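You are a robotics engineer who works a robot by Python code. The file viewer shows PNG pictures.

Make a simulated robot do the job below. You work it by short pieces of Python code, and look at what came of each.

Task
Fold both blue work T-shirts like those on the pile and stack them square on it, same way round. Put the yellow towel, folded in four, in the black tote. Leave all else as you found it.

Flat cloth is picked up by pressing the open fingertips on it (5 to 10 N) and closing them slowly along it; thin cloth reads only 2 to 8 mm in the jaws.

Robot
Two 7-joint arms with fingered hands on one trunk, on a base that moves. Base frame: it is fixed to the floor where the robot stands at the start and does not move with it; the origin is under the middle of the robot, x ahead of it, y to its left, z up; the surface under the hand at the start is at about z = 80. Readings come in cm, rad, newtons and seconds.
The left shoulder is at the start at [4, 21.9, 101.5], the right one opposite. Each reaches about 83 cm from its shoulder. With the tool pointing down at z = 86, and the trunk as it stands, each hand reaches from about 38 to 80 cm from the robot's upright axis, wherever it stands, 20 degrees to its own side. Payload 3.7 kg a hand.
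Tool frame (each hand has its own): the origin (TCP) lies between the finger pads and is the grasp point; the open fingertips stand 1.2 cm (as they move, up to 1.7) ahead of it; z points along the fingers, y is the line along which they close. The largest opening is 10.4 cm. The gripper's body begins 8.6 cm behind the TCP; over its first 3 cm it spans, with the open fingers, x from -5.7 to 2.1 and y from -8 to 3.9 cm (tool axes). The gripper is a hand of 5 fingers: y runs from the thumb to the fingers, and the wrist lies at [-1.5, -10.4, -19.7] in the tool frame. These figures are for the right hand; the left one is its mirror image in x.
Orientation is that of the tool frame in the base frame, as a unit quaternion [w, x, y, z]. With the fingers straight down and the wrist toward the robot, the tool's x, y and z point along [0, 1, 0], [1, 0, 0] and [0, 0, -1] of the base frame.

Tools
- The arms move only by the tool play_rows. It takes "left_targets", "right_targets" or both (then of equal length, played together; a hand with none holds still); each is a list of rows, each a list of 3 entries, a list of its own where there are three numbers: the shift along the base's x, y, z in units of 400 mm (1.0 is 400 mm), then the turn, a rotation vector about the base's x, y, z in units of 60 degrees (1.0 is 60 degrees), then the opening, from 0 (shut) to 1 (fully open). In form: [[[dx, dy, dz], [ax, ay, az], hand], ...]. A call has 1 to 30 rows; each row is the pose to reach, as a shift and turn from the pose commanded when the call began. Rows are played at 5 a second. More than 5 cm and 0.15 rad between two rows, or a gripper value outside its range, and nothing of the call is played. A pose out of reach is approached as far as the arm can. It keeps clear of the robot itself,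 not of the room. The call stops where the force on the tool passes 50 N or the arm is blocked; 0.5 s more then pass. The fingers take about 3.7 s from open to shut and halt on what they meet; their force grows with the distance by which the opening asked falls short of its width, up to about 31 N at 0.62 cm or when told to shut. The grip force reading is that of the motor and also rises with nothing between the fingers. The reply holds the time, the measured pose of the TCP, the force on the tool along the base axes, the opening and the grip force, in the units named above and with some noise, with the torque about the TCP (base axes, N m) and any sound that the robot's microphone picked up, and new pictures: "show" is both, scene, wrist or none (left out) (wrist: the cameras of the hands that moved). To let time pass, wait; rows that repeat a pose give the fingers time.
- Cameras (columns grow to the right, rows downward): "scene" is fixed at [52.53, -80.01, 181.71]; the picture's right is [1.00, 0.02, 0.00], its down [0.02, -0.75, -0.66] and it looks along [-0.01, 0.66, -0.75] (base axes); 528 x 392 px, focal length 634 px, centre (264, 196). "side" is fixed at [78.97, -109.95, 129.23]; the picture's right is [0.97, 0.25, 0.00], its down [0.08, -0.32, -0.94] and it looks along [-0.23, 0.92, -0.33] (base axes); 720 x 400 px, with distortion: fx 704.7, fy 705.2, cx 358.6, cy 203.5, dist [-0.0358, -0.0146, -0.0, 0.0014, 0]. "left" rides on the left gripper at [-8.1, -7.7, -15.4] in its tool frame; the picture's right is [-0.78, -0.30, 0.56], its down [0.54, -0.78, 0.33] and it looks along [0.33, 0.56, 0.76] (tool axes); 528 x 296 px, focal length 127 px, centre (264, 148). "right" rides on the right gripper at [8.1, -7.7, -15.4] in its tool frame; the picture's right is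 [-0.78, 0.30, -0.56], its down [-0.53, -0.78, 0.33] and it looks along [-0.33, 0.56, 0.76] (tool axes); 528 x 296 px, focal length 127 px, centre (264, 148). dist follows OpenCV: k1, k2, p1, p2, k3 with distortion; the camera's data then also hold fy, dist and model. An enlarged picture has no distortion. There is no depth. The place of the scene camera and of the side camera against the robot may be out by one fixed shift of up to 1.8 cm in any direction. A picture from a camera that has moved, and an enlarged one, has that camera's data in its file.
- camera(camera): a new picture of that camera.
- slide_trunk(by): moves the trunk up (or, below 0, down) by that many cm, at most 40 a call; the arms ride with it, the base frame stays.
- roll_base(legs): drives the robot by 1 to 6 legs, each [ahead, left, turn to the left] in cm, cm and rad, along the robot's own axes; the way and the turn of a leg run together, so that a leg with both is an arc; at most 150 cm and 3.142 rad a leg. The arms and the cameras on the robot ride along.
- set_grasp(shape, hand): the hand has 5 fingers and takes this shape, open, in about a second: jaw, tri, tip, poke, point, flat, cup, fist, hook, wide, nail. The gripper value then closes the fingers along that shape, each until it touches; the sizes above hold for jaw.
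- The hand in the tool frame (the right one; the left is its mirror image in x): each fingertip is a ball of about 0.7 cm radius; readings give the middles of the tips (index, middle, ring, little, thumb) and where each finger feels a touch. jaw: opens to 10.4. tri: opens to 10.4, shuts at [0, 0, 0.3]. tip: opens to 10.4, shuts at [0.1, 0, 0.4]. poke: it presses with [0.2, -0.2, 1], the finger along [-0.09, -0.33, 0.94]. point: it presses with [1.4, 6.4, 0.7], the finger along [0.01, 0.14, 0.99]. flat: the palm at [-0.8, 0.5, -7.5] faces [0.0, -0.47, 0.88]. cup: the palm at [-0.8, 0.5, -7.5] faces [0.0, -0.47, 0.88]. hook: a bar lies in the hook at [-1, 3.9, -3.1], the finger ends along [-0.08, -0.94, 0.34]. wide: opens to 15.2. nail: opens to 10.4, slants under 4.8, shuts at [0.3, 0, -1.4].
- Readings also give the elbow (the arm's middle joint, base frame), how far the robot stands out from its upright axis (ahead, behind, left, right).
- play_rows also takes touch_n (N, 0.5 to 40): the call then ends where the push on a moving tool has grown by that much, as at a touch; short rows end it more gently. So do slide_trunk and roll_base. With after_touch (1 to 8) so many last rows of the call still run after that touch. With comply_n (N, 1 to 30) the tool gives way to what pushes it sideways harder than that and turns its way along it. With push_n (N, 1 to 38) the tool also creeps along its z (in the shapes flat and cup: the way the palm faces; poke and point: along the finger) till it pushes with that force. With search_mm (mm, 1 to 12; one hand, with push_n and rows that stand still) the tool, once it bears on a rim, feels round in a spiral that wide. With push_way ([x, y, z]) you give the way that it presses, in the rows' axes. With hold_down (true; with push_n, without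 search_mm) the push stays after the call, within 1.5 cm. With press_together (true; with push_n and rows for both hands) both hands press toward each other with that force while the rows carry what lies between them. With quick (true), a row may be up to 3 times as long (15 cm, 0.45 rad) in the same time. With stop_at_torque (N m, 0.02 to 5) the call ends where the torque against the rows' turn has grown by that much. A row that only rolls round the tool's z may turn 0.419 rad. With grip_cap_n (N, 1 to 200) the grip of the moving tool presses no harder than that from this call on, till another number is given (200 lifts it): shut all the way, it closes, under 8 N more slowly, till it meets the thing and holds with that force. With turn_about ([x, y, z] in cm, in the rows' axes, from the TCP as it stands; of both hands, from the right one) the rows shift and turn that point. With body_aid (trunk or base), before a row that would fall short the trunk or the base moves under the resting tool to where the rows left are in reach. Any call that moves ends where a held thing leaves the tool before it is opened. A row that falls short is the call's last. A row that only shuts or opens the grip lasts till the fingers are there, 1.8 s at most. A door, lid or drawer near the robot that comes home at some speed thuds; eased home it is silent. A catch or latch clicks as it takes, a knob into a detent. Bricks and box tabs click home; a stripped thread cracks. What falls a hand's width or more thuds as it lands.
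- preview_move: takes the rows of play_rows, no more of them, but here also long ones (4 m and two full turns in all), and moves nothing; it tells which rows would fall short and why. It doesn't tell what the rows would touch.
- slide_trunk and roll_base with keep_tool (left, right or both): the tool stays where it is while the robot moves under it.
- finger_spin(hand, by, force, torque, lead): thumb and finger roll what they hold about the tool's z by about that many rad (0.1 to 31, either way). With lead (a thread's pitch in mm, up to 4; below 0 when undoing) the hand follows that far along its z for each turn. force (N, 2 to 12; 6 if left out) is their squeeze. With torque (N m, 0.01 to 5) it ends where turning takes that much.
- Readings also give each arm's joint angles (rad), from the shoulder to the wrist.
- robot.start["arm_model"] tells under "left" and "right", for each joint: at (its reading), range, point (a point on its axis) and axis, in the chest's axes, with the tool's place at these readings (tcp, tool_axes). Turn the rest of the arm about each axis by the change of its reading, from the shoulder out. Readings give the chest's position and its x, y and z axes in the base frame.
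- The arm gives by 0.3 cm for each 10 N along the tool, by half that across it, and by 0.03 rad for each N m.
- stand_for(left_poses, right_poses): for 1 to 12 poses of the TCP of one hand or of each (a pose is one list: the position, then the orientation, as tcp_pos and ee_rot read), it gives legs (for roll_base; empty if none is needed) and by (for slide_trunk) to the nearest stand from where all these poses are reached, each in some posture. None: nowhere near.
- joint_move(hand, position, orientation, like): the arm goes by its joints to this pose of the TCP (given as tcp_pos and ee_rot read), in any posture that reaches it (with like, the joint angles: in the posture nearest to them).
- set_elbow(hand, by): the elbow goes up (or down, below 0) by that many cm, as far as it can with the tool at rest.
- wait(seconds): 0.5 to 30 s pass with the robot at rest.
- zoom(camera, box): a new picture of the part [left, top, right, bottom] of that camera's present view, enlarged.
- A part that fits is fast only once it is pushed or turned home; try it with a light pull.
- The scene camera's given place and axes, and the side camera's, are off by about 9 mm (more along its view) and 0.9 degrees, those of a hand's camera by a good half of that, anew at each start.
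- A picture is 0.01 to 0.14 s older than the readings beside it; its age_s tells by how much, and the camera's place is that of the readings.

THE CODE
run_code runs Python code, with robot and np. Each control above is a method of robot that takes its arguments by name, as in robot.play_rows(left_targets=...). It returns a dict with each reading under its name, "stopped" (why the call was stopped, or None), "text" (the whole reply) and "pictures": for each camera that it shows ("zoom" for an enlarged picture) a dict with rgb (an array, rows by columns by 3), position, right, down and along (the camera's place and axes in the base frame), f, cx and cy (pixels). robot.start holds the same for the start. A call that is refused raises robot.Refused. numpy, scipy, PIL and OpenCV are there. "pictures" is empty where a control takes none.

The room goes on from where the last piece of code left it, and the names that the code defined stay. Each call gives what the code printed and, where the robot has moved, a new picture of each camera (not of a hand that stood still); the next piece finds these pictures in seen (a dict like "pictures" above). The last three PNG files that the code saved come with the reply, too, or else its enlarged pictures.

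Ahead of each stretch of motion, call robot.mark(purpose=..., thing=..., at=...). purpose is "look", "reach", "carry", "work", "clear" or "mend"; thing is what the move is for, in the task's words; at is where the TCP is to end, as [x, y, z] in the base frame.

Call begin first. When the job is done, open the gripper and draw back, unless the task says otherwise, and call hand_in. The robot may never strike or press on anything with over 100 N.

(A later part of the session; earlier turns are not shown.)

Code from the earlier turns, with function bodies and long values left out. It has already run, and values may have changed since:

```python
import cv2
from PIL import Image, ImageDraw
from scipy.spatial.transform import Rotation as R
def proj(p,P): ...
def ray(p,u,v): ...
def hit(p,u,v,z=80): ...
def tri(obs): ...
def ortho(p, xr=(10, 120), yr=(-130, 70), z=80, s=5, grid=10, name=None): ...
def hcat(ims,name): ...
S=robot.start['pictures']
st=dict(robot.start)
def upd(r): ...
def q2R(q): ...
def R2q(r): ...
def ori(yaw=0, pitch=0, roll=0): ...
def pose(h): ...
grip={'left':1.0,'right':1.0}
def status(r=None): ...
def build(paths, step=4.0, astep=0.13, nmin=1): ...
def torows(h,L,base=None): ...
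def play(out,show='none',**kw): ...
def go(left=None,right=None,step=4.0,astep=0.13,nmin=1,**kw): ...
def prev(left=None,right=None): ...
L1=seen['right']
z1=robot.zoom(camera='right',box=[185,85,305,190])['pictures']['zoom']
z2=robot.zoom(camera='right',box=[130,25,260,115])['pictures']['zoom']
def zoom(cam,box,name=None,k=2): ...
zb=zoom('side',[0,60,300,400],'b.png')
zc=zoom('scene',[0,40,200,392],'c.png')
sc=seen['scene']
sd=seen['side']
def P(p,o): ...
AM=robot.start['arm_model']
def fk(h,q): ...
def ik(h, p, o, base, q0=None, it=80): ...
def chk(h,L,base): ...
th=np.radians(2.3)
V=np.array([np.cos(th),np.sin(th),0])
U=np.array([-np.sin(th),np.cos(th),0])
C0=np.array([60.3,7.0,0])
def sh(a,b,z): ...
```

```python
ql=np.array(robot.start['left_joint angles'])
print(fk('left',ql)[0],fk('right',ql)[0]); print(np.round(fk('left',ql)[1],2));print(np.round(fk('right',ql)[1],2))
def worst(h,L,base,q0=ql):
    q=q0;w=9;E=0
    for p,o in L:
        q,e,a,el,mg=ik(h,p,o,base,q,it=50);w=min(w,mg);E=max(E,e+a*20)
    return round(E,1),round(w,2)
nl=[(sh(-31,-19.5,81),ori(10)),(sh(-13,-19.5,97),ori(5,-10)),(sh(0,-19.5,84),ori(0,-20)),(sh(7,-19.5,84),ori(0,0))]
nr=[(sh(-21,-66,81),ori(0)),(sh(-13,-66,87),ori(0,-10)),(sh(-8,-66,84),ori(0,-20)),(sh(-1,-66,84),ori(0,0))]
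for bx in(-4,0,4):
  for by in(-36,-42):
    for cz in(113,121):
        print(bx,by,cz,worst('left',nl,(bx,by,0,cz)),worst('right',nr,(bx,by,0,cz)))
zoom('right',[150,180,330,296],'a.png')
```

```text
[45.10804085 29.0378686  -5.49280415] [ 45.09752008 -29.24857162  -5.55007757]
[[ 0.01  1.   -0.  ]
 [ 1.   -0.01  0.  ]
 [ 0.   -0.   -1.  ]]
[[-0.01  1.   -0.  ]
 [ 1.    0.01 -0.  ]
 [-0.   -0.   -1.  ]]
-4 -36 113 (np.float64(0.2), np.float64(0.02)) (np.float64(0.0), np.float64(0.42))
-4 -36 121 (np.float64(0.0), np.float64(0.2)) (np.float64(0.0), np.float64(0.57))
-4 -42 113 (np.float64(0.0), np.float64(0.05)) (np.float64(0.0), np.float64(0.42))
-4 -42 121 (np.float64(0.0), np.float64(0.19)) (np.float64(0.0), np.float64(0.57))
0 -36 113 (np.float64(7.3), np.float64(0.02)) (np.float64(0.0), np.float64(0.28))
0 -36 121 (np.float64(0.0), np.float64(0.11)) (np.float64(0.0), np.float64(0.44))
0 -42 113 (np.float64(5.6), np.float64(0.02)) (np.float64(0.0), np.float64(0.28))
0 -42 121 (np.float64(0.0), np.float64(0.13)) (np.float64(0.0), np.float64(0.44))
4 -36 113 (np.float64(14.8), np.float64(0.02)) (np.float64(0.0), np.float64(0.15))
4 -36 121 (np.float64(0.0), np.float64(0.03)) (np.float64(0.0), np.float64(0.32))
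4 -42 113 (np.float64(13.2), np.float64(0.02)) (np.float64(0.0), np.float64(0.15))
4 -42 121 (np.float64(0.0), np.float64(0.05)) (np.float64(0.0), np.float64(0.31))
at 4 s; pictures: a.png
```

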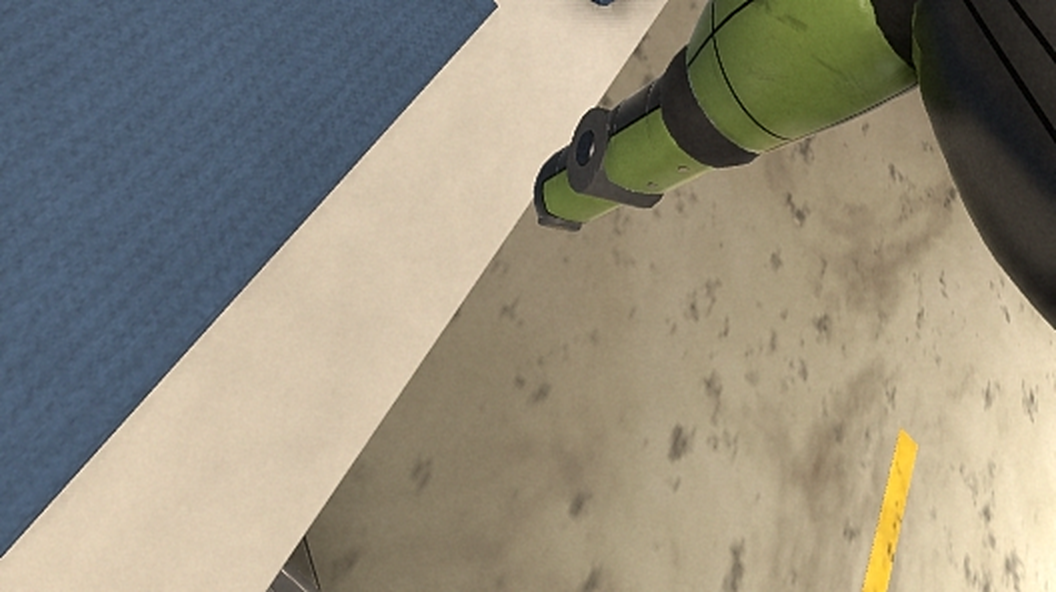

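```python
def drive(x,y,hd=0.0,**kw):
    bx,by,bh=st['robot x, y, heading']
    d=R.from_euler('z',-bh).apply([x-bx,y-by,0]);dt=hd-bh
    if abs(dt)<0.02: dt=0.0
    else:
        # chord of an arc -> leg
        k=(dt/2)/np.sin(dt/2); d=R.from_euler('z',-dt/2).apply(d)*k
    return upd(robot.roll_base(legs=[[float(d[0]),float(d[1]),float(dt)]],**kw))
robot.mark(purpose='reach',thing='flat blue T-shirt, near sleeve and hem corner',at=[41.5,-60,81])
r=upd(robot.slide_trunk(by=18));status(r)
r=drive(-2,-36);status(r)
tp=sh(-21,-66.3,95)
qq,e,a,el,mg=ik('right',tp,ori(2),(-2,-36,0,119.5),ql);print(qq,e,a,el,mg)
r=upd(robot.joint_move(hand='right',position=tp.tolist(),orientation=R2q(ori(2)),like=qq.tolist()));status(r)
print(r['text'])
```

```text
left [ 45.4  29.1 113.7] yaw/roll/pitch [-0.  0. -0.] F [0.3, -0.2, -0.3] gap 10.36 gf 0.0 elb [20.51, 48.81, 115.49]
right [ 42.  -55.1 131.9] yaw/roll/pitch [-70.   0.   0.] F [0.6, -0.5, 0.1] gap 10.36 gf 0.1 elb [13.51, -48.51, 134.19]
base [0.38, -0.38, 0.001] trunk [-43.2, 3.9] t 6.8
left [ 43.   -6.5 113.8] yaw/roll/pitch [-0.  0. -0.] F [0.2, 0.0, -0.3] gap 10.36 gf 0.1 elb [17.99, 13.31, 115.51]
right [ 39.5 -90.7 132. ] yaw/roll/pitch [-70.   0.  -0.] F [0.2, -0.1, 0.3] gap 10.36 gf 0.1 elb [10.99, -83.9, 134.22]
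base [-2.5, -35.37, -0.001] trunk [-43.2, 4.0] t 9.8
[ 0.96433075  1.12622665 -1.05530084  2.23516824  0.80350017 -1.33861144
  1.02693778] 3.6404482152219934e-14 5.543140992819782e-16 [ 14.92490013 -85.8944418  111.66892617] 0.2781017640697123
left [ 42.9  -6.3 113.8] yaw/roll/pitch [-0.  0. -0.] F [-0.1, 0.2, -0.2] gap 10.36 gf 0.0 elb [17.99, 13.31, 115.51]
right [ 42. -60.  95.] yaw/roll/pitch [ 2.  0. -0.] F [0.5, 0.1, 0.4] gap 10.39 gf 0.0 elb [14.29, -85.41, 111.5]
base [-2.49, -35.36, -0.001] trunk [-43.2, 4.0] t 14.6
clock: 14.6
left_tcp_pos: [42.92, -6.3, 113.75]
left_ee_rot: [-0.002, 0.709, 0.705, -0.001]
left_contact_force: [-0.1, 0.2, -0.2]
left_moment: [-0.05, -0.01, -0.02]
left_finger_gap: 10.36
left_finger_force: 0.0
left_shape: jaw
left_fingertips: [[-0.64, 5.78, 0.36], [1.05, 5.89, 0.48], [2.82, 5.95, -0.08], [4.33, 5.73, -1.89], [0.03, -5.93, 0.23]]
left_joint angles: [1.237, 1.045, -0.623, 2.054, 1.204, -1.798, 0.74]
left_elbow: [17.99, 13.31, 115.51]
right_tcp_pos: [42.04, -60.04, 95.0]
right_ee_rot: [-0.001, 0.694, 0.72, -0.001]
right_contact_force: [0.5, 0.1, 0.4]
right_moment: [-0.02, 0.09, 0.0]
right_finger_gap: 10.39
right_finger_force: 0.0
right_shape: jaw
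right_fingertips: [[0.61, 5.85, 0.32], [-1.12, 5.88, 0.46], [-2.87, 6.04, -0.02], [-4.38, 5.76, -1.87], [0.03, -5.9, 0.14]]
right_joint angles: [0.941, 1.134, -1.018, 2.225, 0.815, -1.333, 0.998]
right_elbow: [14.29, -85.41, 111.5]
trunk travel left (down, up): [-43.2, 4.0]
robot x, y, heading: [-2.49, -35.36, -0.001]
stands out: [53.0, 32.0, 57.0, 57.0]
chest position: [-2.27, -35.48, 119.46]
chest axes: [[1.0, 0.0002, -0.0016], [-0.0002, 1.0, 0.0], [0.0016, 0.0, 1.0]]
at 15 s; pictures: scene, right, left, side
```

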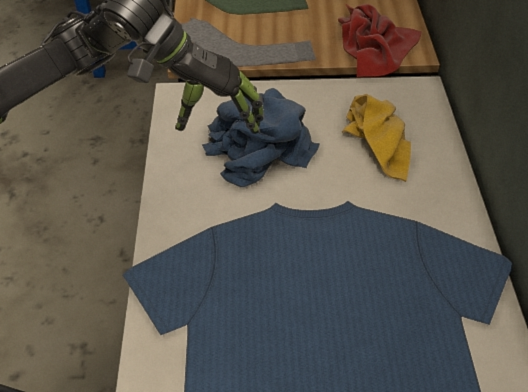

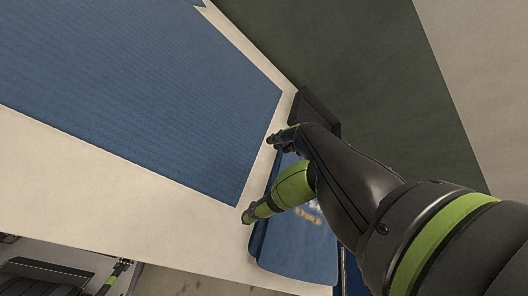

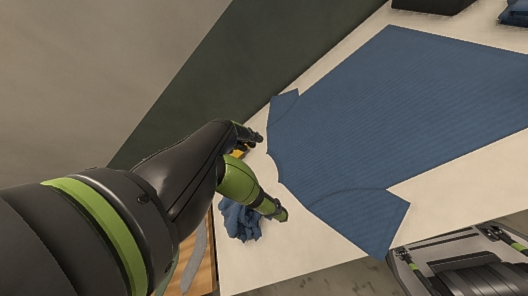

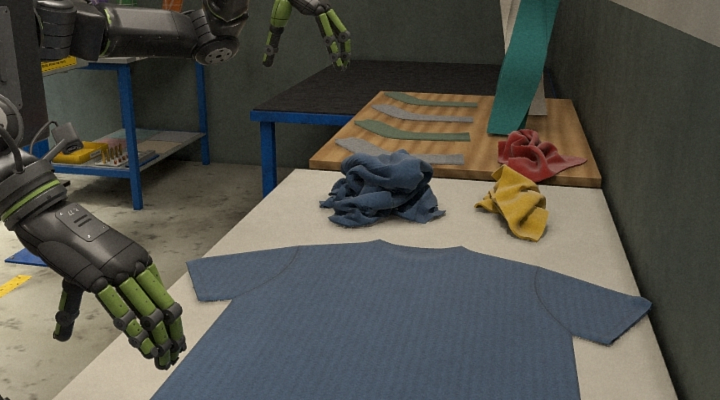

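```python
R2=seen['right'];Lf2=seen['left']
hcat([ortho(seen[k],xr=(15,105),yr=(-105,15),z=80.3,s=6,grid=5) for k in ['scene','left','right']],'o.png')
print('hem near',hit(R2,236,207,80.3),tri([(R2,236,207),(L1,233,181)]))
print('hem far',hit(R2,283,92,80.3),hit(Lf2,389.5,24,80.3))
print('sleeve tip',hit(Lf2,382,262,80.3),hit(seen['scene'],123,272,80.3),'low',hit(Lf2,410.5,204,80.3),hit(seen['scene'],161,335,80.3))
z3=zoom('right',[225,140,365,296],'a.png')
z4=zoom('left',[380,0,528,60],'b.png')
```

```text
hem near [ 38.16120784 -64.05728101  80.3       ] (array([ 38.25911556, -63.88614597,  79.65721291]), [0.3956584313187721, 0.39565843131878164])
hem far [ 87.77864594 -62.37694964  80.3       ] [ 85.00761552 -61.73202715  80.3       ]
sleeve tip [ 22.01460731 -11.45643823  80.3       ] [ 23.89112295 -11.00606914  80.3       ] low [ 30.83922787 -24.66650624  80.3       ] [ 32.95341126 -24.36995171  80.3       ]
at 15 s; pictures: o.png, a.png, b.png
```

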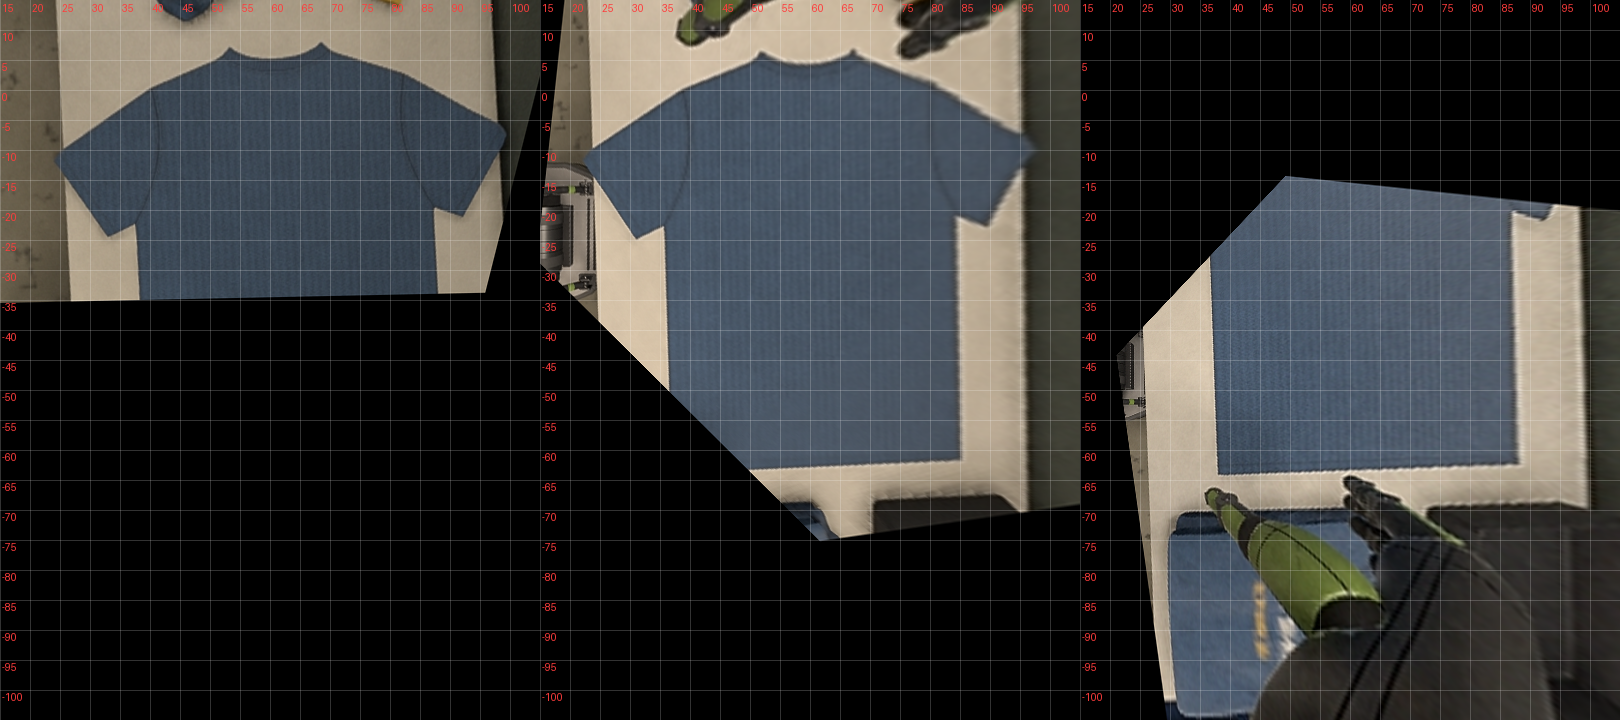

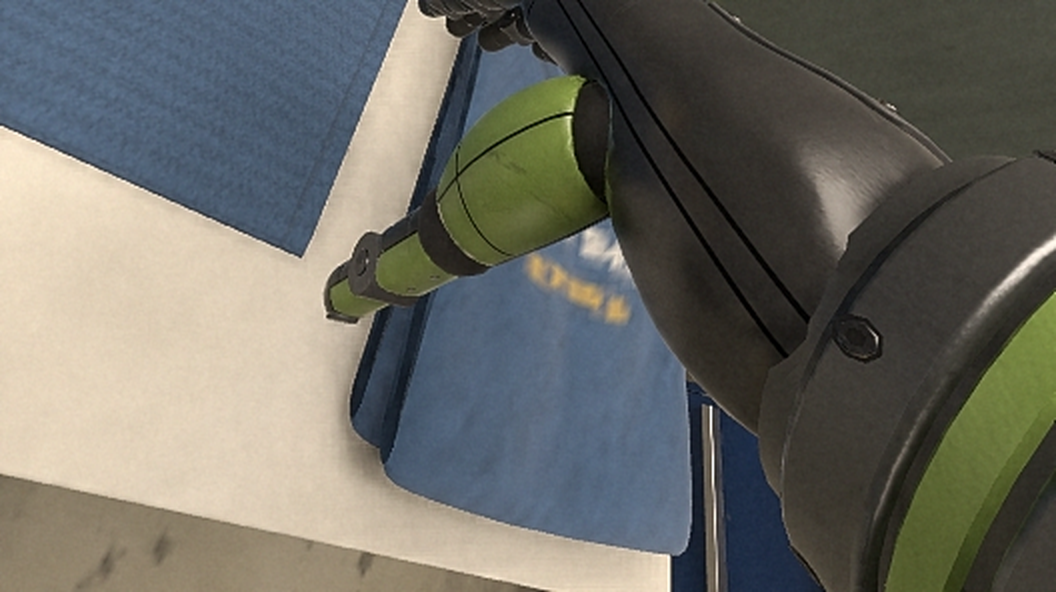

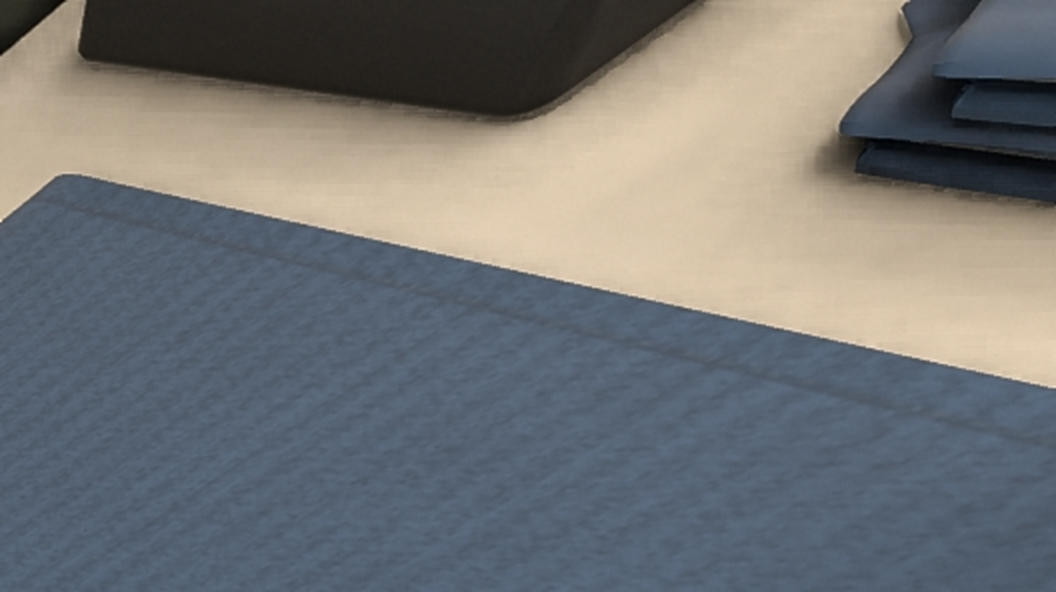

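```python
from scipy.optimize import least_squares
def subpix(p,u,v,w=3):
    im=p['rgb'].astype(np.float32);g=np.ascontiguousarray(im[...,0])
    c=np.array([[[u-0.5,v-0.5]]],np.float32)
    cv2.cornerSubPix(g,c,(w,w),(-1,-1),(3,30,0.01))
    c=c[0,0]+0.5
    return c if np.hypot(c[0]-u,c[1]-v)<2.5 else np.array([u,v])
sc=seen['scene'];sd=seen['side']
OBS=[('scene',sc,{'nn':(276,203),'nf':(348,201),'tn':(123,272),'ln':(161,335),'an':(188,324),'tf':(511,262),'lf':(489,324),'af':(461,316),'T0':(156,83),'T1':(440,77)}),
('side',sd,{'nn':(380,239),'nf':(462,246),'tn':(187,262),'ln':(198,301),'an':(232,299),'tf':(651,303),'lf':(610,346),'af':(573,336),'T0':(295,169),'T1':(602,188)}),
('right',S['right'],{'nn':(185.5,142),'nf':(215.5,104),'hn':(347,274),'an':(258,253),'ln':(258,280)}),
('right',L1,{'hn':(233,181),'hf':(133.5,77)}),
('right',R2,{'hn':(236,207),'hf':(283,92)}),
('left',S['left'],{'nn':(379.5,106.5),'nf':(334,74)}),
('left',Lf2,{'tn':(382,262),'ln':(410.5,204),'an':(386,189),'hf':(389.5,24),'lf':(298.5,88),'nf':(267,152),'nn':(279,180)})]
O=[(c,p,k,subpix(p,*uv)) for c,p,d in OBS for k,uv in d.items()]
keys=sorted({o[2] for o in O});cams=['scene','side','left','right']
def adj(p,x):
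    B=np.array([p['right'],p['down'],p['along']]).T
    B2=B@R.from_rotvec(x[:3]).as_matrix();q=dict(p)
    q['right'],q['down'],q['along']=B2.T;q['position']=p['position']+B@x[3:6];return q
X0={k:np.mean([hit(p,*uv,80.2)[:2] for c,p,kk,uv in O if kk==k],0) for k in keys}
def res(x,verbose=False):
    out=[]
    for c,p,k,uv in O:
        i=cams.index(c);j=24+2*keys.index(k)
        e=proj(adj(p,x[6*i:6*i+6]),[x[j],x[j+1],80.0 if k[0]=='T' else 80.2])-uv
        out+=list(e/0.7)
        if verbose and np.abs(e).max()>1:print(c,k,np.round(e,1))
    for i in range(4):
        out+=list(x[6*i:6*i+3]/np.radians(0.6 if i<2 else 0.4))+list(x[6*i+3:6*i+6]/(1.0 if i<2 else 0.4))
    return np.array(out)
sol=least_squares(res,np.r_[np.zeros(24),np.concatenate([X0[k] for k in keys])],loss='soft_l1')
res(sol.x,True)
CAL={c:sol.x[6*i:6*i+6] for i,c in enumerate(cams)}
for c in cams:print(c,np.round(np.degrees(CAL[c][:3]),2),np.round(CAL[c][3:],2))
PT={k:sol.x[24+2*i:26+2*i] for i,k in enumerate(keys)}
for k in keys:print(k,np.round(PT[k],1))
_A={c:np.array([p['right'],p['down'],p['along']]).T for c,p in S.items()}
def cal(c,p=None):
    return adj(seen[c] if p is None else p,CAL[c])
print('thumb px',proj(cal('right'),pose('right')[0]+pose('right')[1].apply(st['right_fingertips'][4])),proj(cal('left'),pose('left')[0]+pose('left')[1].apply(st['left_fingertips'][4])))
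print('side: right thumb',proj(cal('side'),pose('right')[0]+pose('right')[1].apply(st['right_fingertips'][4])),'scene: left thumb',proj(cal('scene'),pose('left')[0]+pose('left')[1].apply(st['left_fingertips'][4])))
```

```text
scene tn [-0.5  1.1]
side tn [ 0.3 -1.3]
side ln [0.4 2.1]
side tf [0.4 3.5]
scene [-0.   -0.12  0.7 ] [-0.44  0.27 -0.6 ]
side [-0.09 -0.45 -0.3 ] [ 0.51 -0.01 -0.85]
left [ 0.16 -0.35 -0.61] [-0.45 -0.08  0.25]
right [ 0.04  0.12 -0.34] [-0.26 -0.11  0.65]
T0 [22. 47.]
T1 [94.3 49.9]
af [ 86.5 -20.4]
an [ 36.4 -22.4]
hf [ 87.4 -61.7]
hn [ 38.2 -63.8]
lf [ 91.1 -22.1]
ln [ 31.8 -24.6]
nf [67.8  7.6]
nn [52.6  7. ]
tf [98.4 -8.3]
tn [ 22.8 -11.2]
thumb px [249.60188631 217.63352864] [282.862677   217.02492992]
side: right thumb [ 57.96508365 335.35752805] scene: left thumb [179.35874868 128.24868631]
at 15 s; pictures: none, as the robot has not moved
```

```python
th=np.radians(2.2);V=np.array([np.cos(th),np.sin(th),0]);U=np.array([-np.sin(th),np.cos(th),0]);C0=np.array([60.2,7.3,0])
def ab(p): d=np.r_[p[:2],0]-C0; return np.round([d@V,d@U],1)
for k in PT: print(k,ab(PT[k]))
gl=np.array([29.6,-14.2,82.6]);gr=sh(-20.7,-66.6,82.6)
robot.mark(purpose='reach',thing='flat blue T-shirt, near sleeve and hem corner',at=gl.tolist())
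L=[(gl+[3,2,10],ori(14),0.5),(gl,ori(20),0.42)];Rr=[(gr+[0,0,5],ori(2),0.5),(gr,ori(2),0.42)]
prev(L,Rr)
r=go(L,Rr,step=3.0,nmin=4,show='both');status(r);print(st['left_fingertips'],st['right_fingertips'])
```

```text
T0 [-36.6  41.1]
T1 [35.7 41.3]
af [ 25.2 -28.7]
an [-24.9 -28.8]
hf [ 24.5 -70. ]
hn [-24.7 -70.2]
lf [ 29.7 -30.6]
ln [-29.6 -30.8]
nf [ 7.6 -0. ]
nn [-7.6  0. ]
tf [ 37.5 -17. ]
tn [-38.1 -17.1]
left hand would fall short: row 1, 2 (row 1: joint 4 at its end (1 is at the shoulder); short by 4.6 cm and 0.052 rad; another posture of the arm reaches the last pose; with body_aid the robot looks for a place from which the rows are in reach)
left fingertips at the last pose, as now bent (base frame): [[35.2, -12.8, 82.4], [34.7, -11.2, 82.3], [34.2, -9.5, 82.7], [33.4, -8.2, 84.6], [24.0, -16.2, 82.5]]
right fingertips at the last pose, as now bent (base frame): [[47.8, -59.3, 82.3], [47.9, -61.0, 82.2], [48.1, -62.7, 82.6], [47.8, -64.2, 84.5], [36.1, -60.3, 82.4]]
left [ 34.7 -11.1  96.6] yaw/roll/pitch [11.  0. -0.] F [0.1, 0.0, -0.1] gap 5.71 gf 0.1 elb [12.6, 14.51, 109.59]
right [ 42.  -60.   88.4] yaw/roll/pitch [ 2. -0. -0.] F [0.3, -0.3, 0.2] gap 5.67 gf 0.0 elb [13.5, -85.01, 109.2]
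base [-2.5, -35.36, -0.001] trunk [-43.2, 4.0] t 17.3
[[-0.61, 3.67, 0.42], [1.03, 3.65, 0.41], [2.74, 3.66, 0.04], [4.18, 3.52, -0.96], [-0.01, -3.65, 0.32]] [[0.64, 3.65, 0.41], [-1.08, 3.6, 0.32], [-2.74, 3.76, 0.0], [-4.26, 3.87, -1.15], [0.11, -3.64, 0.29]]
at 17 s; pictures: scene, right, left, side
```

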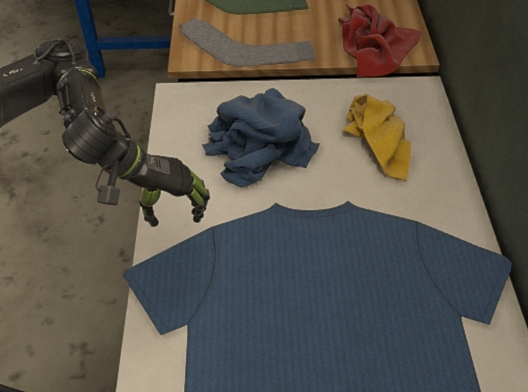

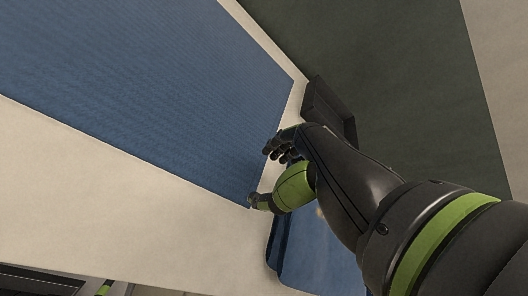

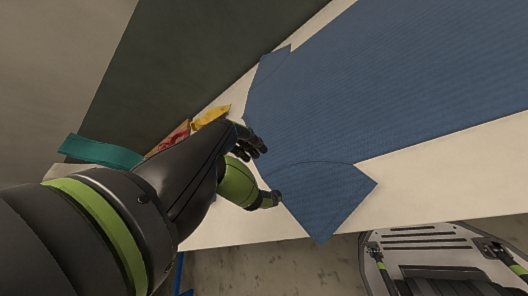

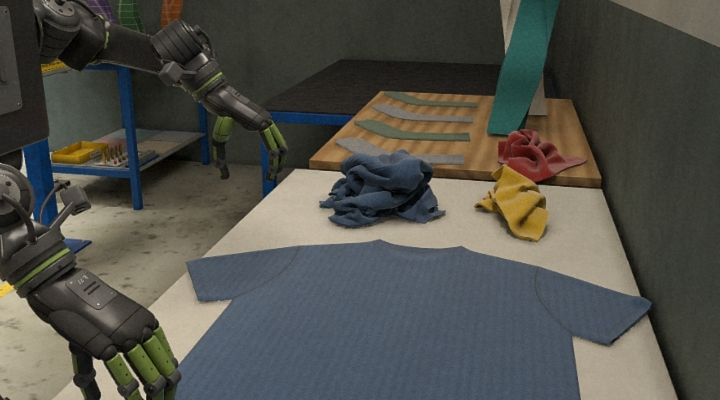

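```python
def check(out,verbose=False):
    n=len(next(iter(out.values())))
    idx=sorted(set(np.linspace(0,n-1,min(n,30)).round().astype(int)))
    r=robot.preview_move(**{h+'_targets':torows(h,[out[h][i] for i in idx]) for h in out})
    ok='every row is in reach' in r['text']
    if verbose or not ok: print('\n'.join(l for l in r['text'].split('\n') if 'fingertips at' not in l))
    return ok
def go(left=None,right=None,step=4.0,astep=0.13,nmin=1,force=False,dry=False,**kw):
    paths={h:v for h,v in(('left',left),('right',right)) if v is not None}
    out=build(paths,step,astep,nmin)
    if dry: return check(out,True)
    if not check(out) and not force: raise RuntimeError('would fall short; not moved')
    return play(out,**kw)
grip['left']=grip['right']=0.55
print(st['left_joint angles'])
for yw in(20,10,2):
    print(yw);go([([33,-12.5,87],ori(yw/2+5),0.45),(gl,ori(yw),0.42)],[(gr+[0,0,2],ori(2),0.45),(gr,ori(2),0.42)],step=3,dry=True)
```

```text
[0.749, 1.131, -0.806, 2.512, 0.735, -1.681, 1.302]
20
every row is in reach
10
every row is in reach
2
every row is in reach
at 17 s; pictures: scene, side
```

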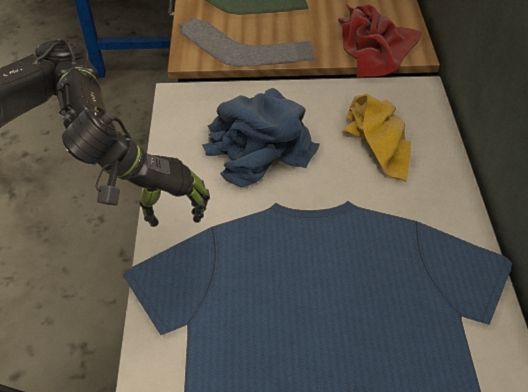

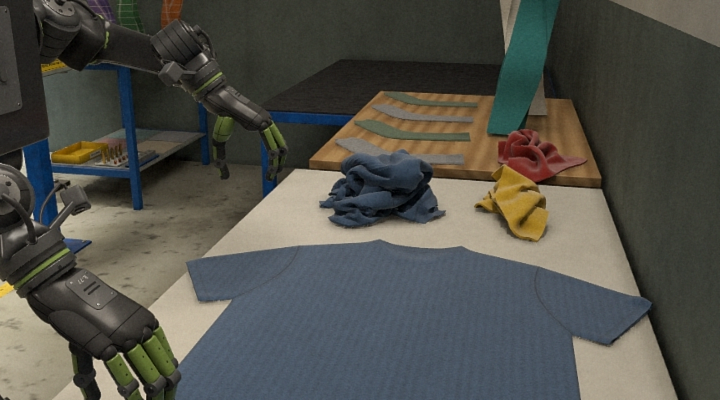

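```python
gl=np.array([29.7,-14.2,82.2]);gr=sh(-20.5,-66.8,82.2)
r=go([([33,-12.5,87],ori(15),0.45),(gl,ori(20),0.42)],[(gr+[0,0,2.5],ori(2),0.45),(gr,ori(2),0.42)],step=2.5);status(r)
def still(hs,n,g=None,**kw):
    return play({h:[(*pose(h),grip[h] if g is None else g)]*n for h in hs},**kw)
r=still(['left','right'],6,push_n=7,show='both');status(r);print(r['text'][:300])
```

```text
left [ 29.5 -14.2  82.2] yaw/roll/pitch [20.  0. -0.] F [0.1, 0.1, 0.0] gap 4.44 gf 0.0 elb [9.92, 11.29, 101.61]
right [ 42.3 -60.2  82.2] yaw/roll/pitch [ 2. -0.  0.] F [-0.1, 0.0, -0.2] gap 4.41 gf 0.0 elb [12.99, -84.11, 106.68]
base [-2.49, -35.36, -0.001] trunk [-43.2, 4.0] t 19.3
left [ 29.5 -14.3  81.3] yaw/roll/pitch [20.  0.  0.] F [-0.1, 1.0, 7.6] gap 4.44 gf 0.0 elb [9.61, 11.2, 101.3]
right [ 42.4 -60.2  81.3] yaw/roll/pitch [ 2. -0.  1.] F [0.0, 0.1, 6.7] gap 4.41 gf 0.0 elb [13.01, -83.89, 106.21]
base [-2.5, -35.36, -0.001] trunk [-43.2, 4.0] t 21.0
clock: 21.0
left_tcp_pos: [29.54, -14.26, 81.29]
left_ee_rot: [-0.001, 0.571, 0.821, 0.001]
left_contact_force: [-0.1, 1.0, 7.6]
left_mean force: [0.18, 0.47, 3.6]
left_moment: [-0.07, 0.11, 0.0]
left_finger_gap: 4.44
left_finger_force: 0.0
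left_shape: jaw
left_fingertips: [[-0.61, 2.92, 0.4], [1.06
at 21 s; pictures: scene, right, left, side
```

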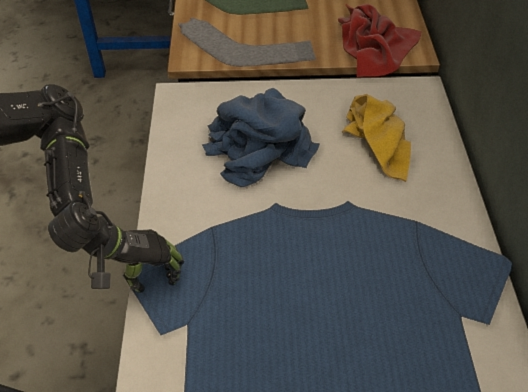

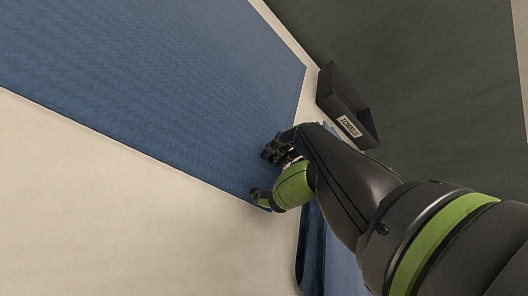

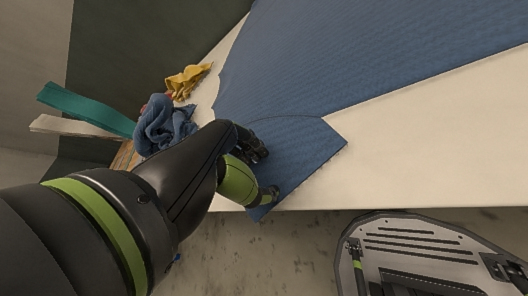

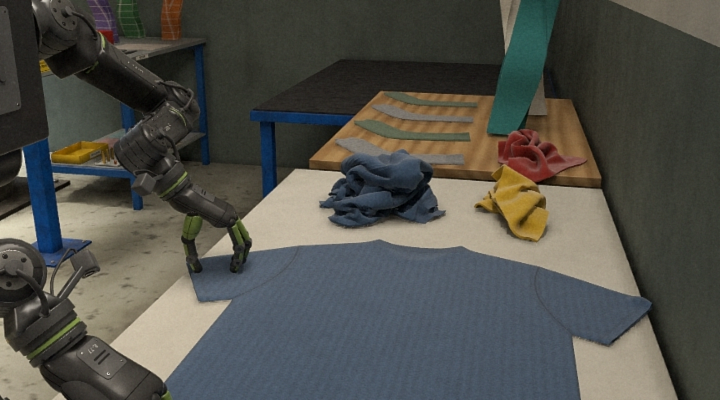

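```python
def pinch(shift,n=10,push=7,hold=3,**kw):
    # shift: {hand: cm along tool y while closing}
    out={}
    for h,s in shift.items():
        p,o=pose(h);d=o.apply([0,1,0]);d[2]=0;d/=np.linalg.norm(d);g=grip[h]
        out[h]=[(p+d*s*k/n,o,g*(1-k/n)) for k in range(1,n+1)]+[(p+d*s,o,0)]*hold
    return play(out,push_n=push,**kw)
r=pinch({'left':1.8,'right':1.8},show='both');status(r)
print([ (k,v) for k,v in r.items() if 'touch' in k or 'tips' in k])
zoom('left',[200,100,360,230],'a.png');zoom('right',[200,100,360,230],'b.png');zoom('side',[160,220,300,320],'c.png')
```

```text
left [ 31.2 -13.6  80.9] yaw/roll/pitch [20.  0.  0.] F [0.8, 0.5, 2.3] gap 0.1 gf 30.2 elb [9.89, 11.3, 101.6]
right [ 44.2 -60.2  81.3] yaw/roll/pitch [2. 0. 0.] F [-0.8, -0.5, 7.5] gap 0.32 gf 30.5 elb [13.9, -83.28, 105.82]
base [-2.49, -35.36, -0.001] trunk [-43.2, 4.0] t 24.1
[('left_fingertips', [[-0.89, -0.34, -0.11], [1.07, 0.19, -0.01], [2.76, 0.3, 0.02], [4.24, 0.42, -1.21], [-0.14, 1.69, -0.8]]), ('right_fingertips', [[0.62, 0.74, 0.29], [-0.96, 0.7, 0.21], [-2.77, 0.46, -0.03], [-4.21, 0.6, -1.2], [0.22, 0.12, -0.06]])]
at 24 s; pictures: scene, right, left, side, a.png, b.png, c.png
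```

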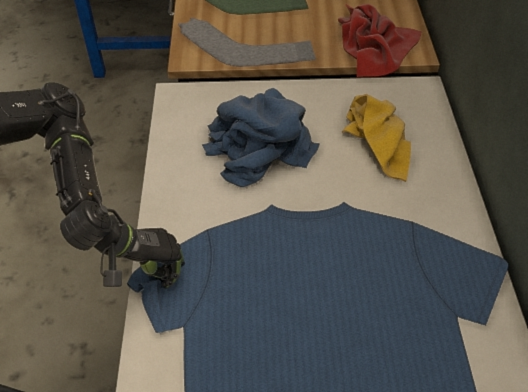

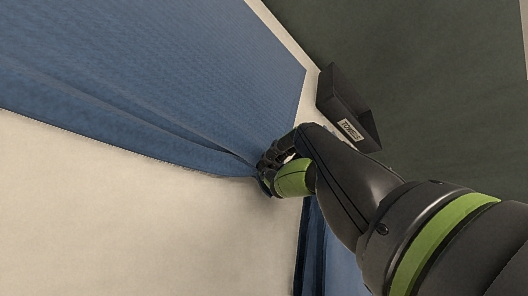

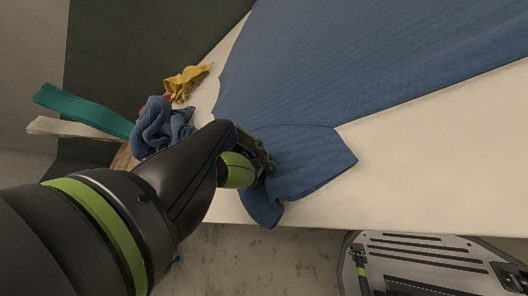

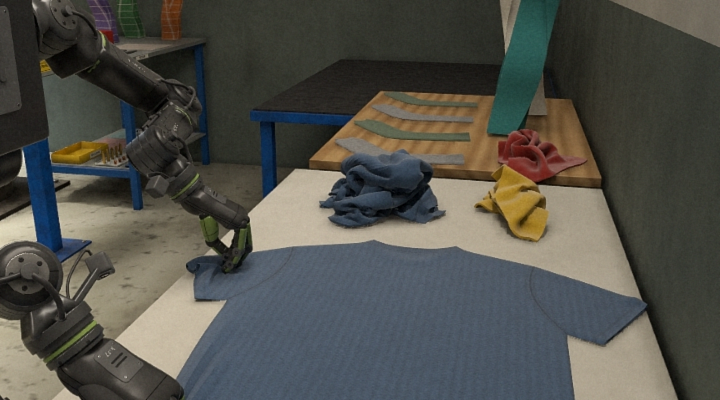

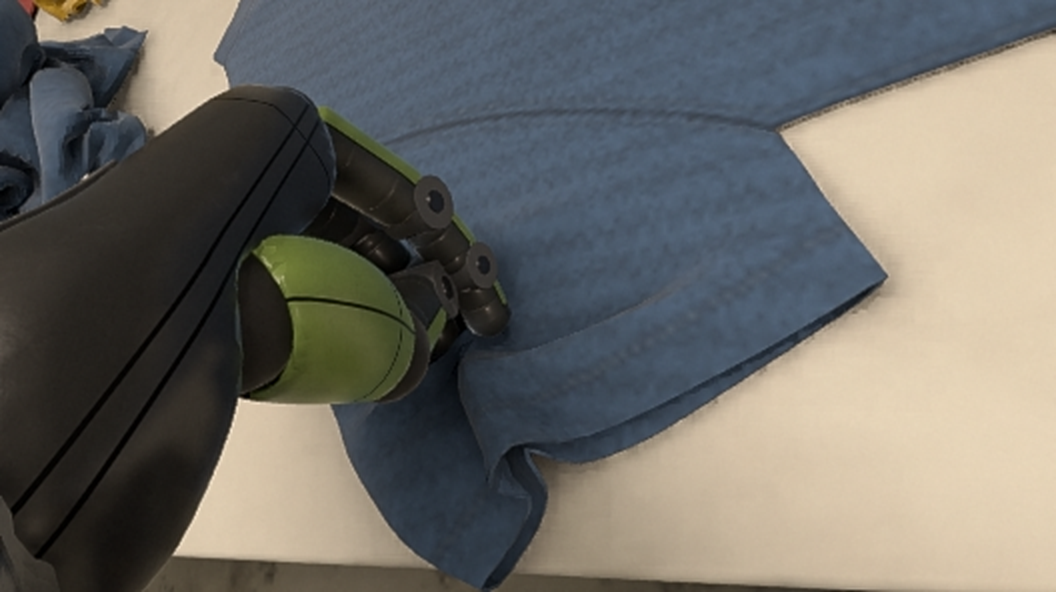

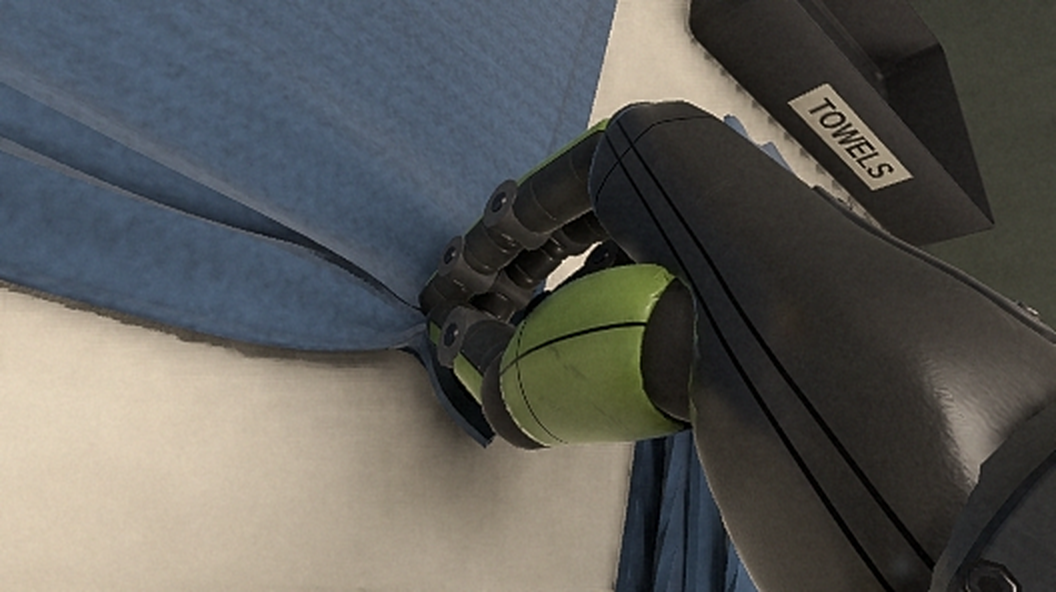

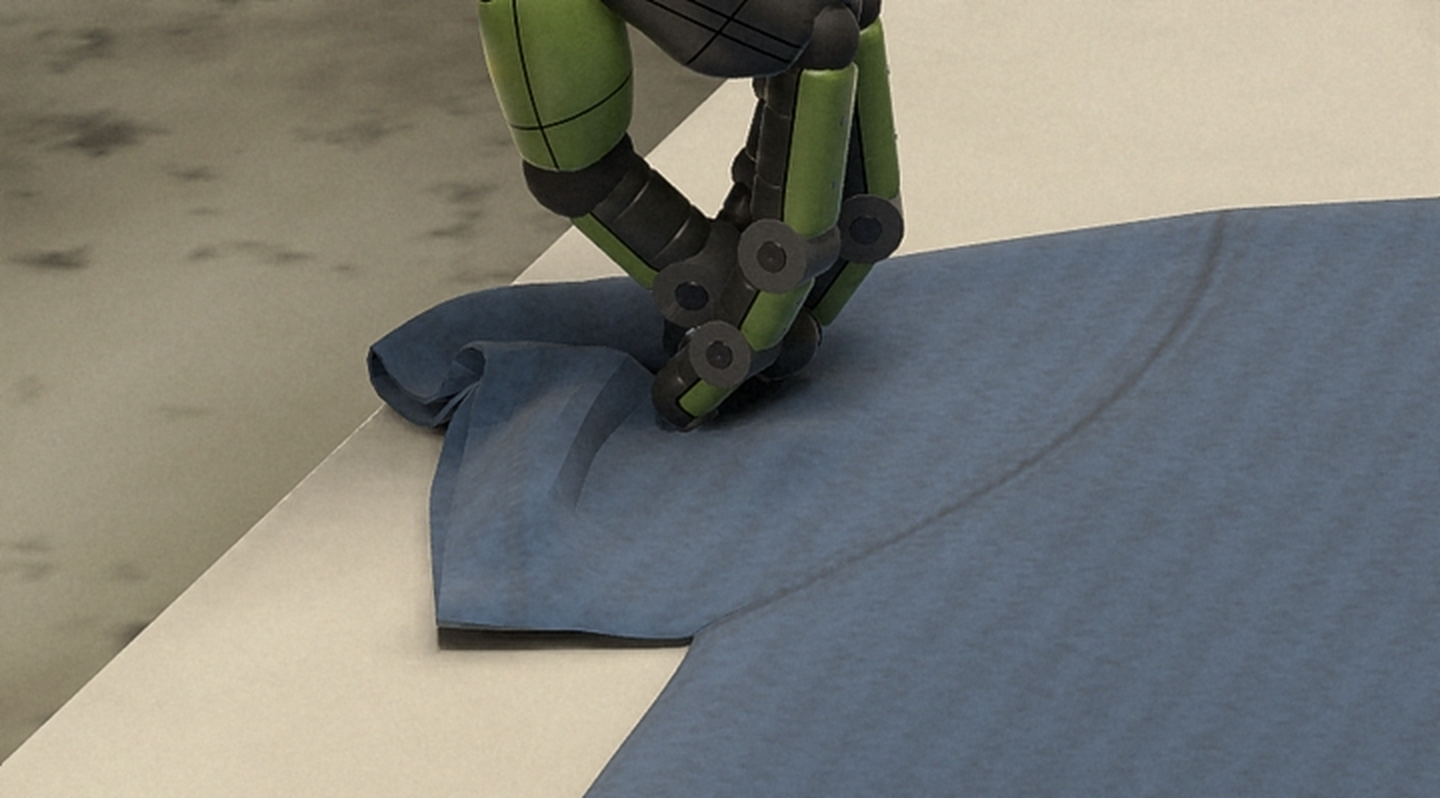

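```python
robot.mark(purpose='work',thing='fold the near side of the flat blue T-shirt',at=sh(0,-20,84).tolist())
pl,ol=pose('left');pr,orr=pose('right')
print(ab(pl),ab(pr))
r=go([(pl+[1,0,2.5],ori(19),0),(pl+[4,0,6.5],ori(16),0)],[(pr+[0,0,1.2],ori(2),0),(pr+[0.7,0,2.6],ori(2),0)],step=1.2,show='both');status(r)
print(st['left_fingertips'],st['right_fingertips'])
zoom('left',[200,100,360,230],'a.png');zoom('right',[200,100,360,230],'b.png');zoom('side',[160,190,340,320],'c.png')
```

```text
[-29.8 -19.7] [-18.6 -66.8]
STOPPED: stopped in row 3 (left hand): the held thing left the tool; the commanded pose is now the measured one
left [ 32.  -13.5  82.7] yaw/roll/pitch [19. -0. -0.] F [0.1, 0.1, -0.3] gap 0.0 gf 31.4 elb [10.5, 11.61, 102.29]
right [ 44.1 -60.2  81.7] yaw/roll/pitch [ 2. -0.  0.] F [0.3, 0.1, 1.2] gap 0.17 gf 31.2 elb [13.89, -83.39, 106.11]
base [-2.49, -35.36, -0.001] trunk [-43.1, 4.0] t 24.9
[[-0.76, -0.17, 0.01], [1.07, 0.22, 0.06], [2.7, 0.1, 0.01], [4.34, 0.35, -1.17], [-0.02, 1.71, -0.96]] [[0.73, 0.71, 0.3], [-1.1, 0.65, 0.19], [-2.63, 0.3, 0.06], [-4.25, 0.54, -1.23], [0.02, 0.14, -0.04]]
at 25 s; pictures: scene, right, left, side, a.png, b.png, c.png
```

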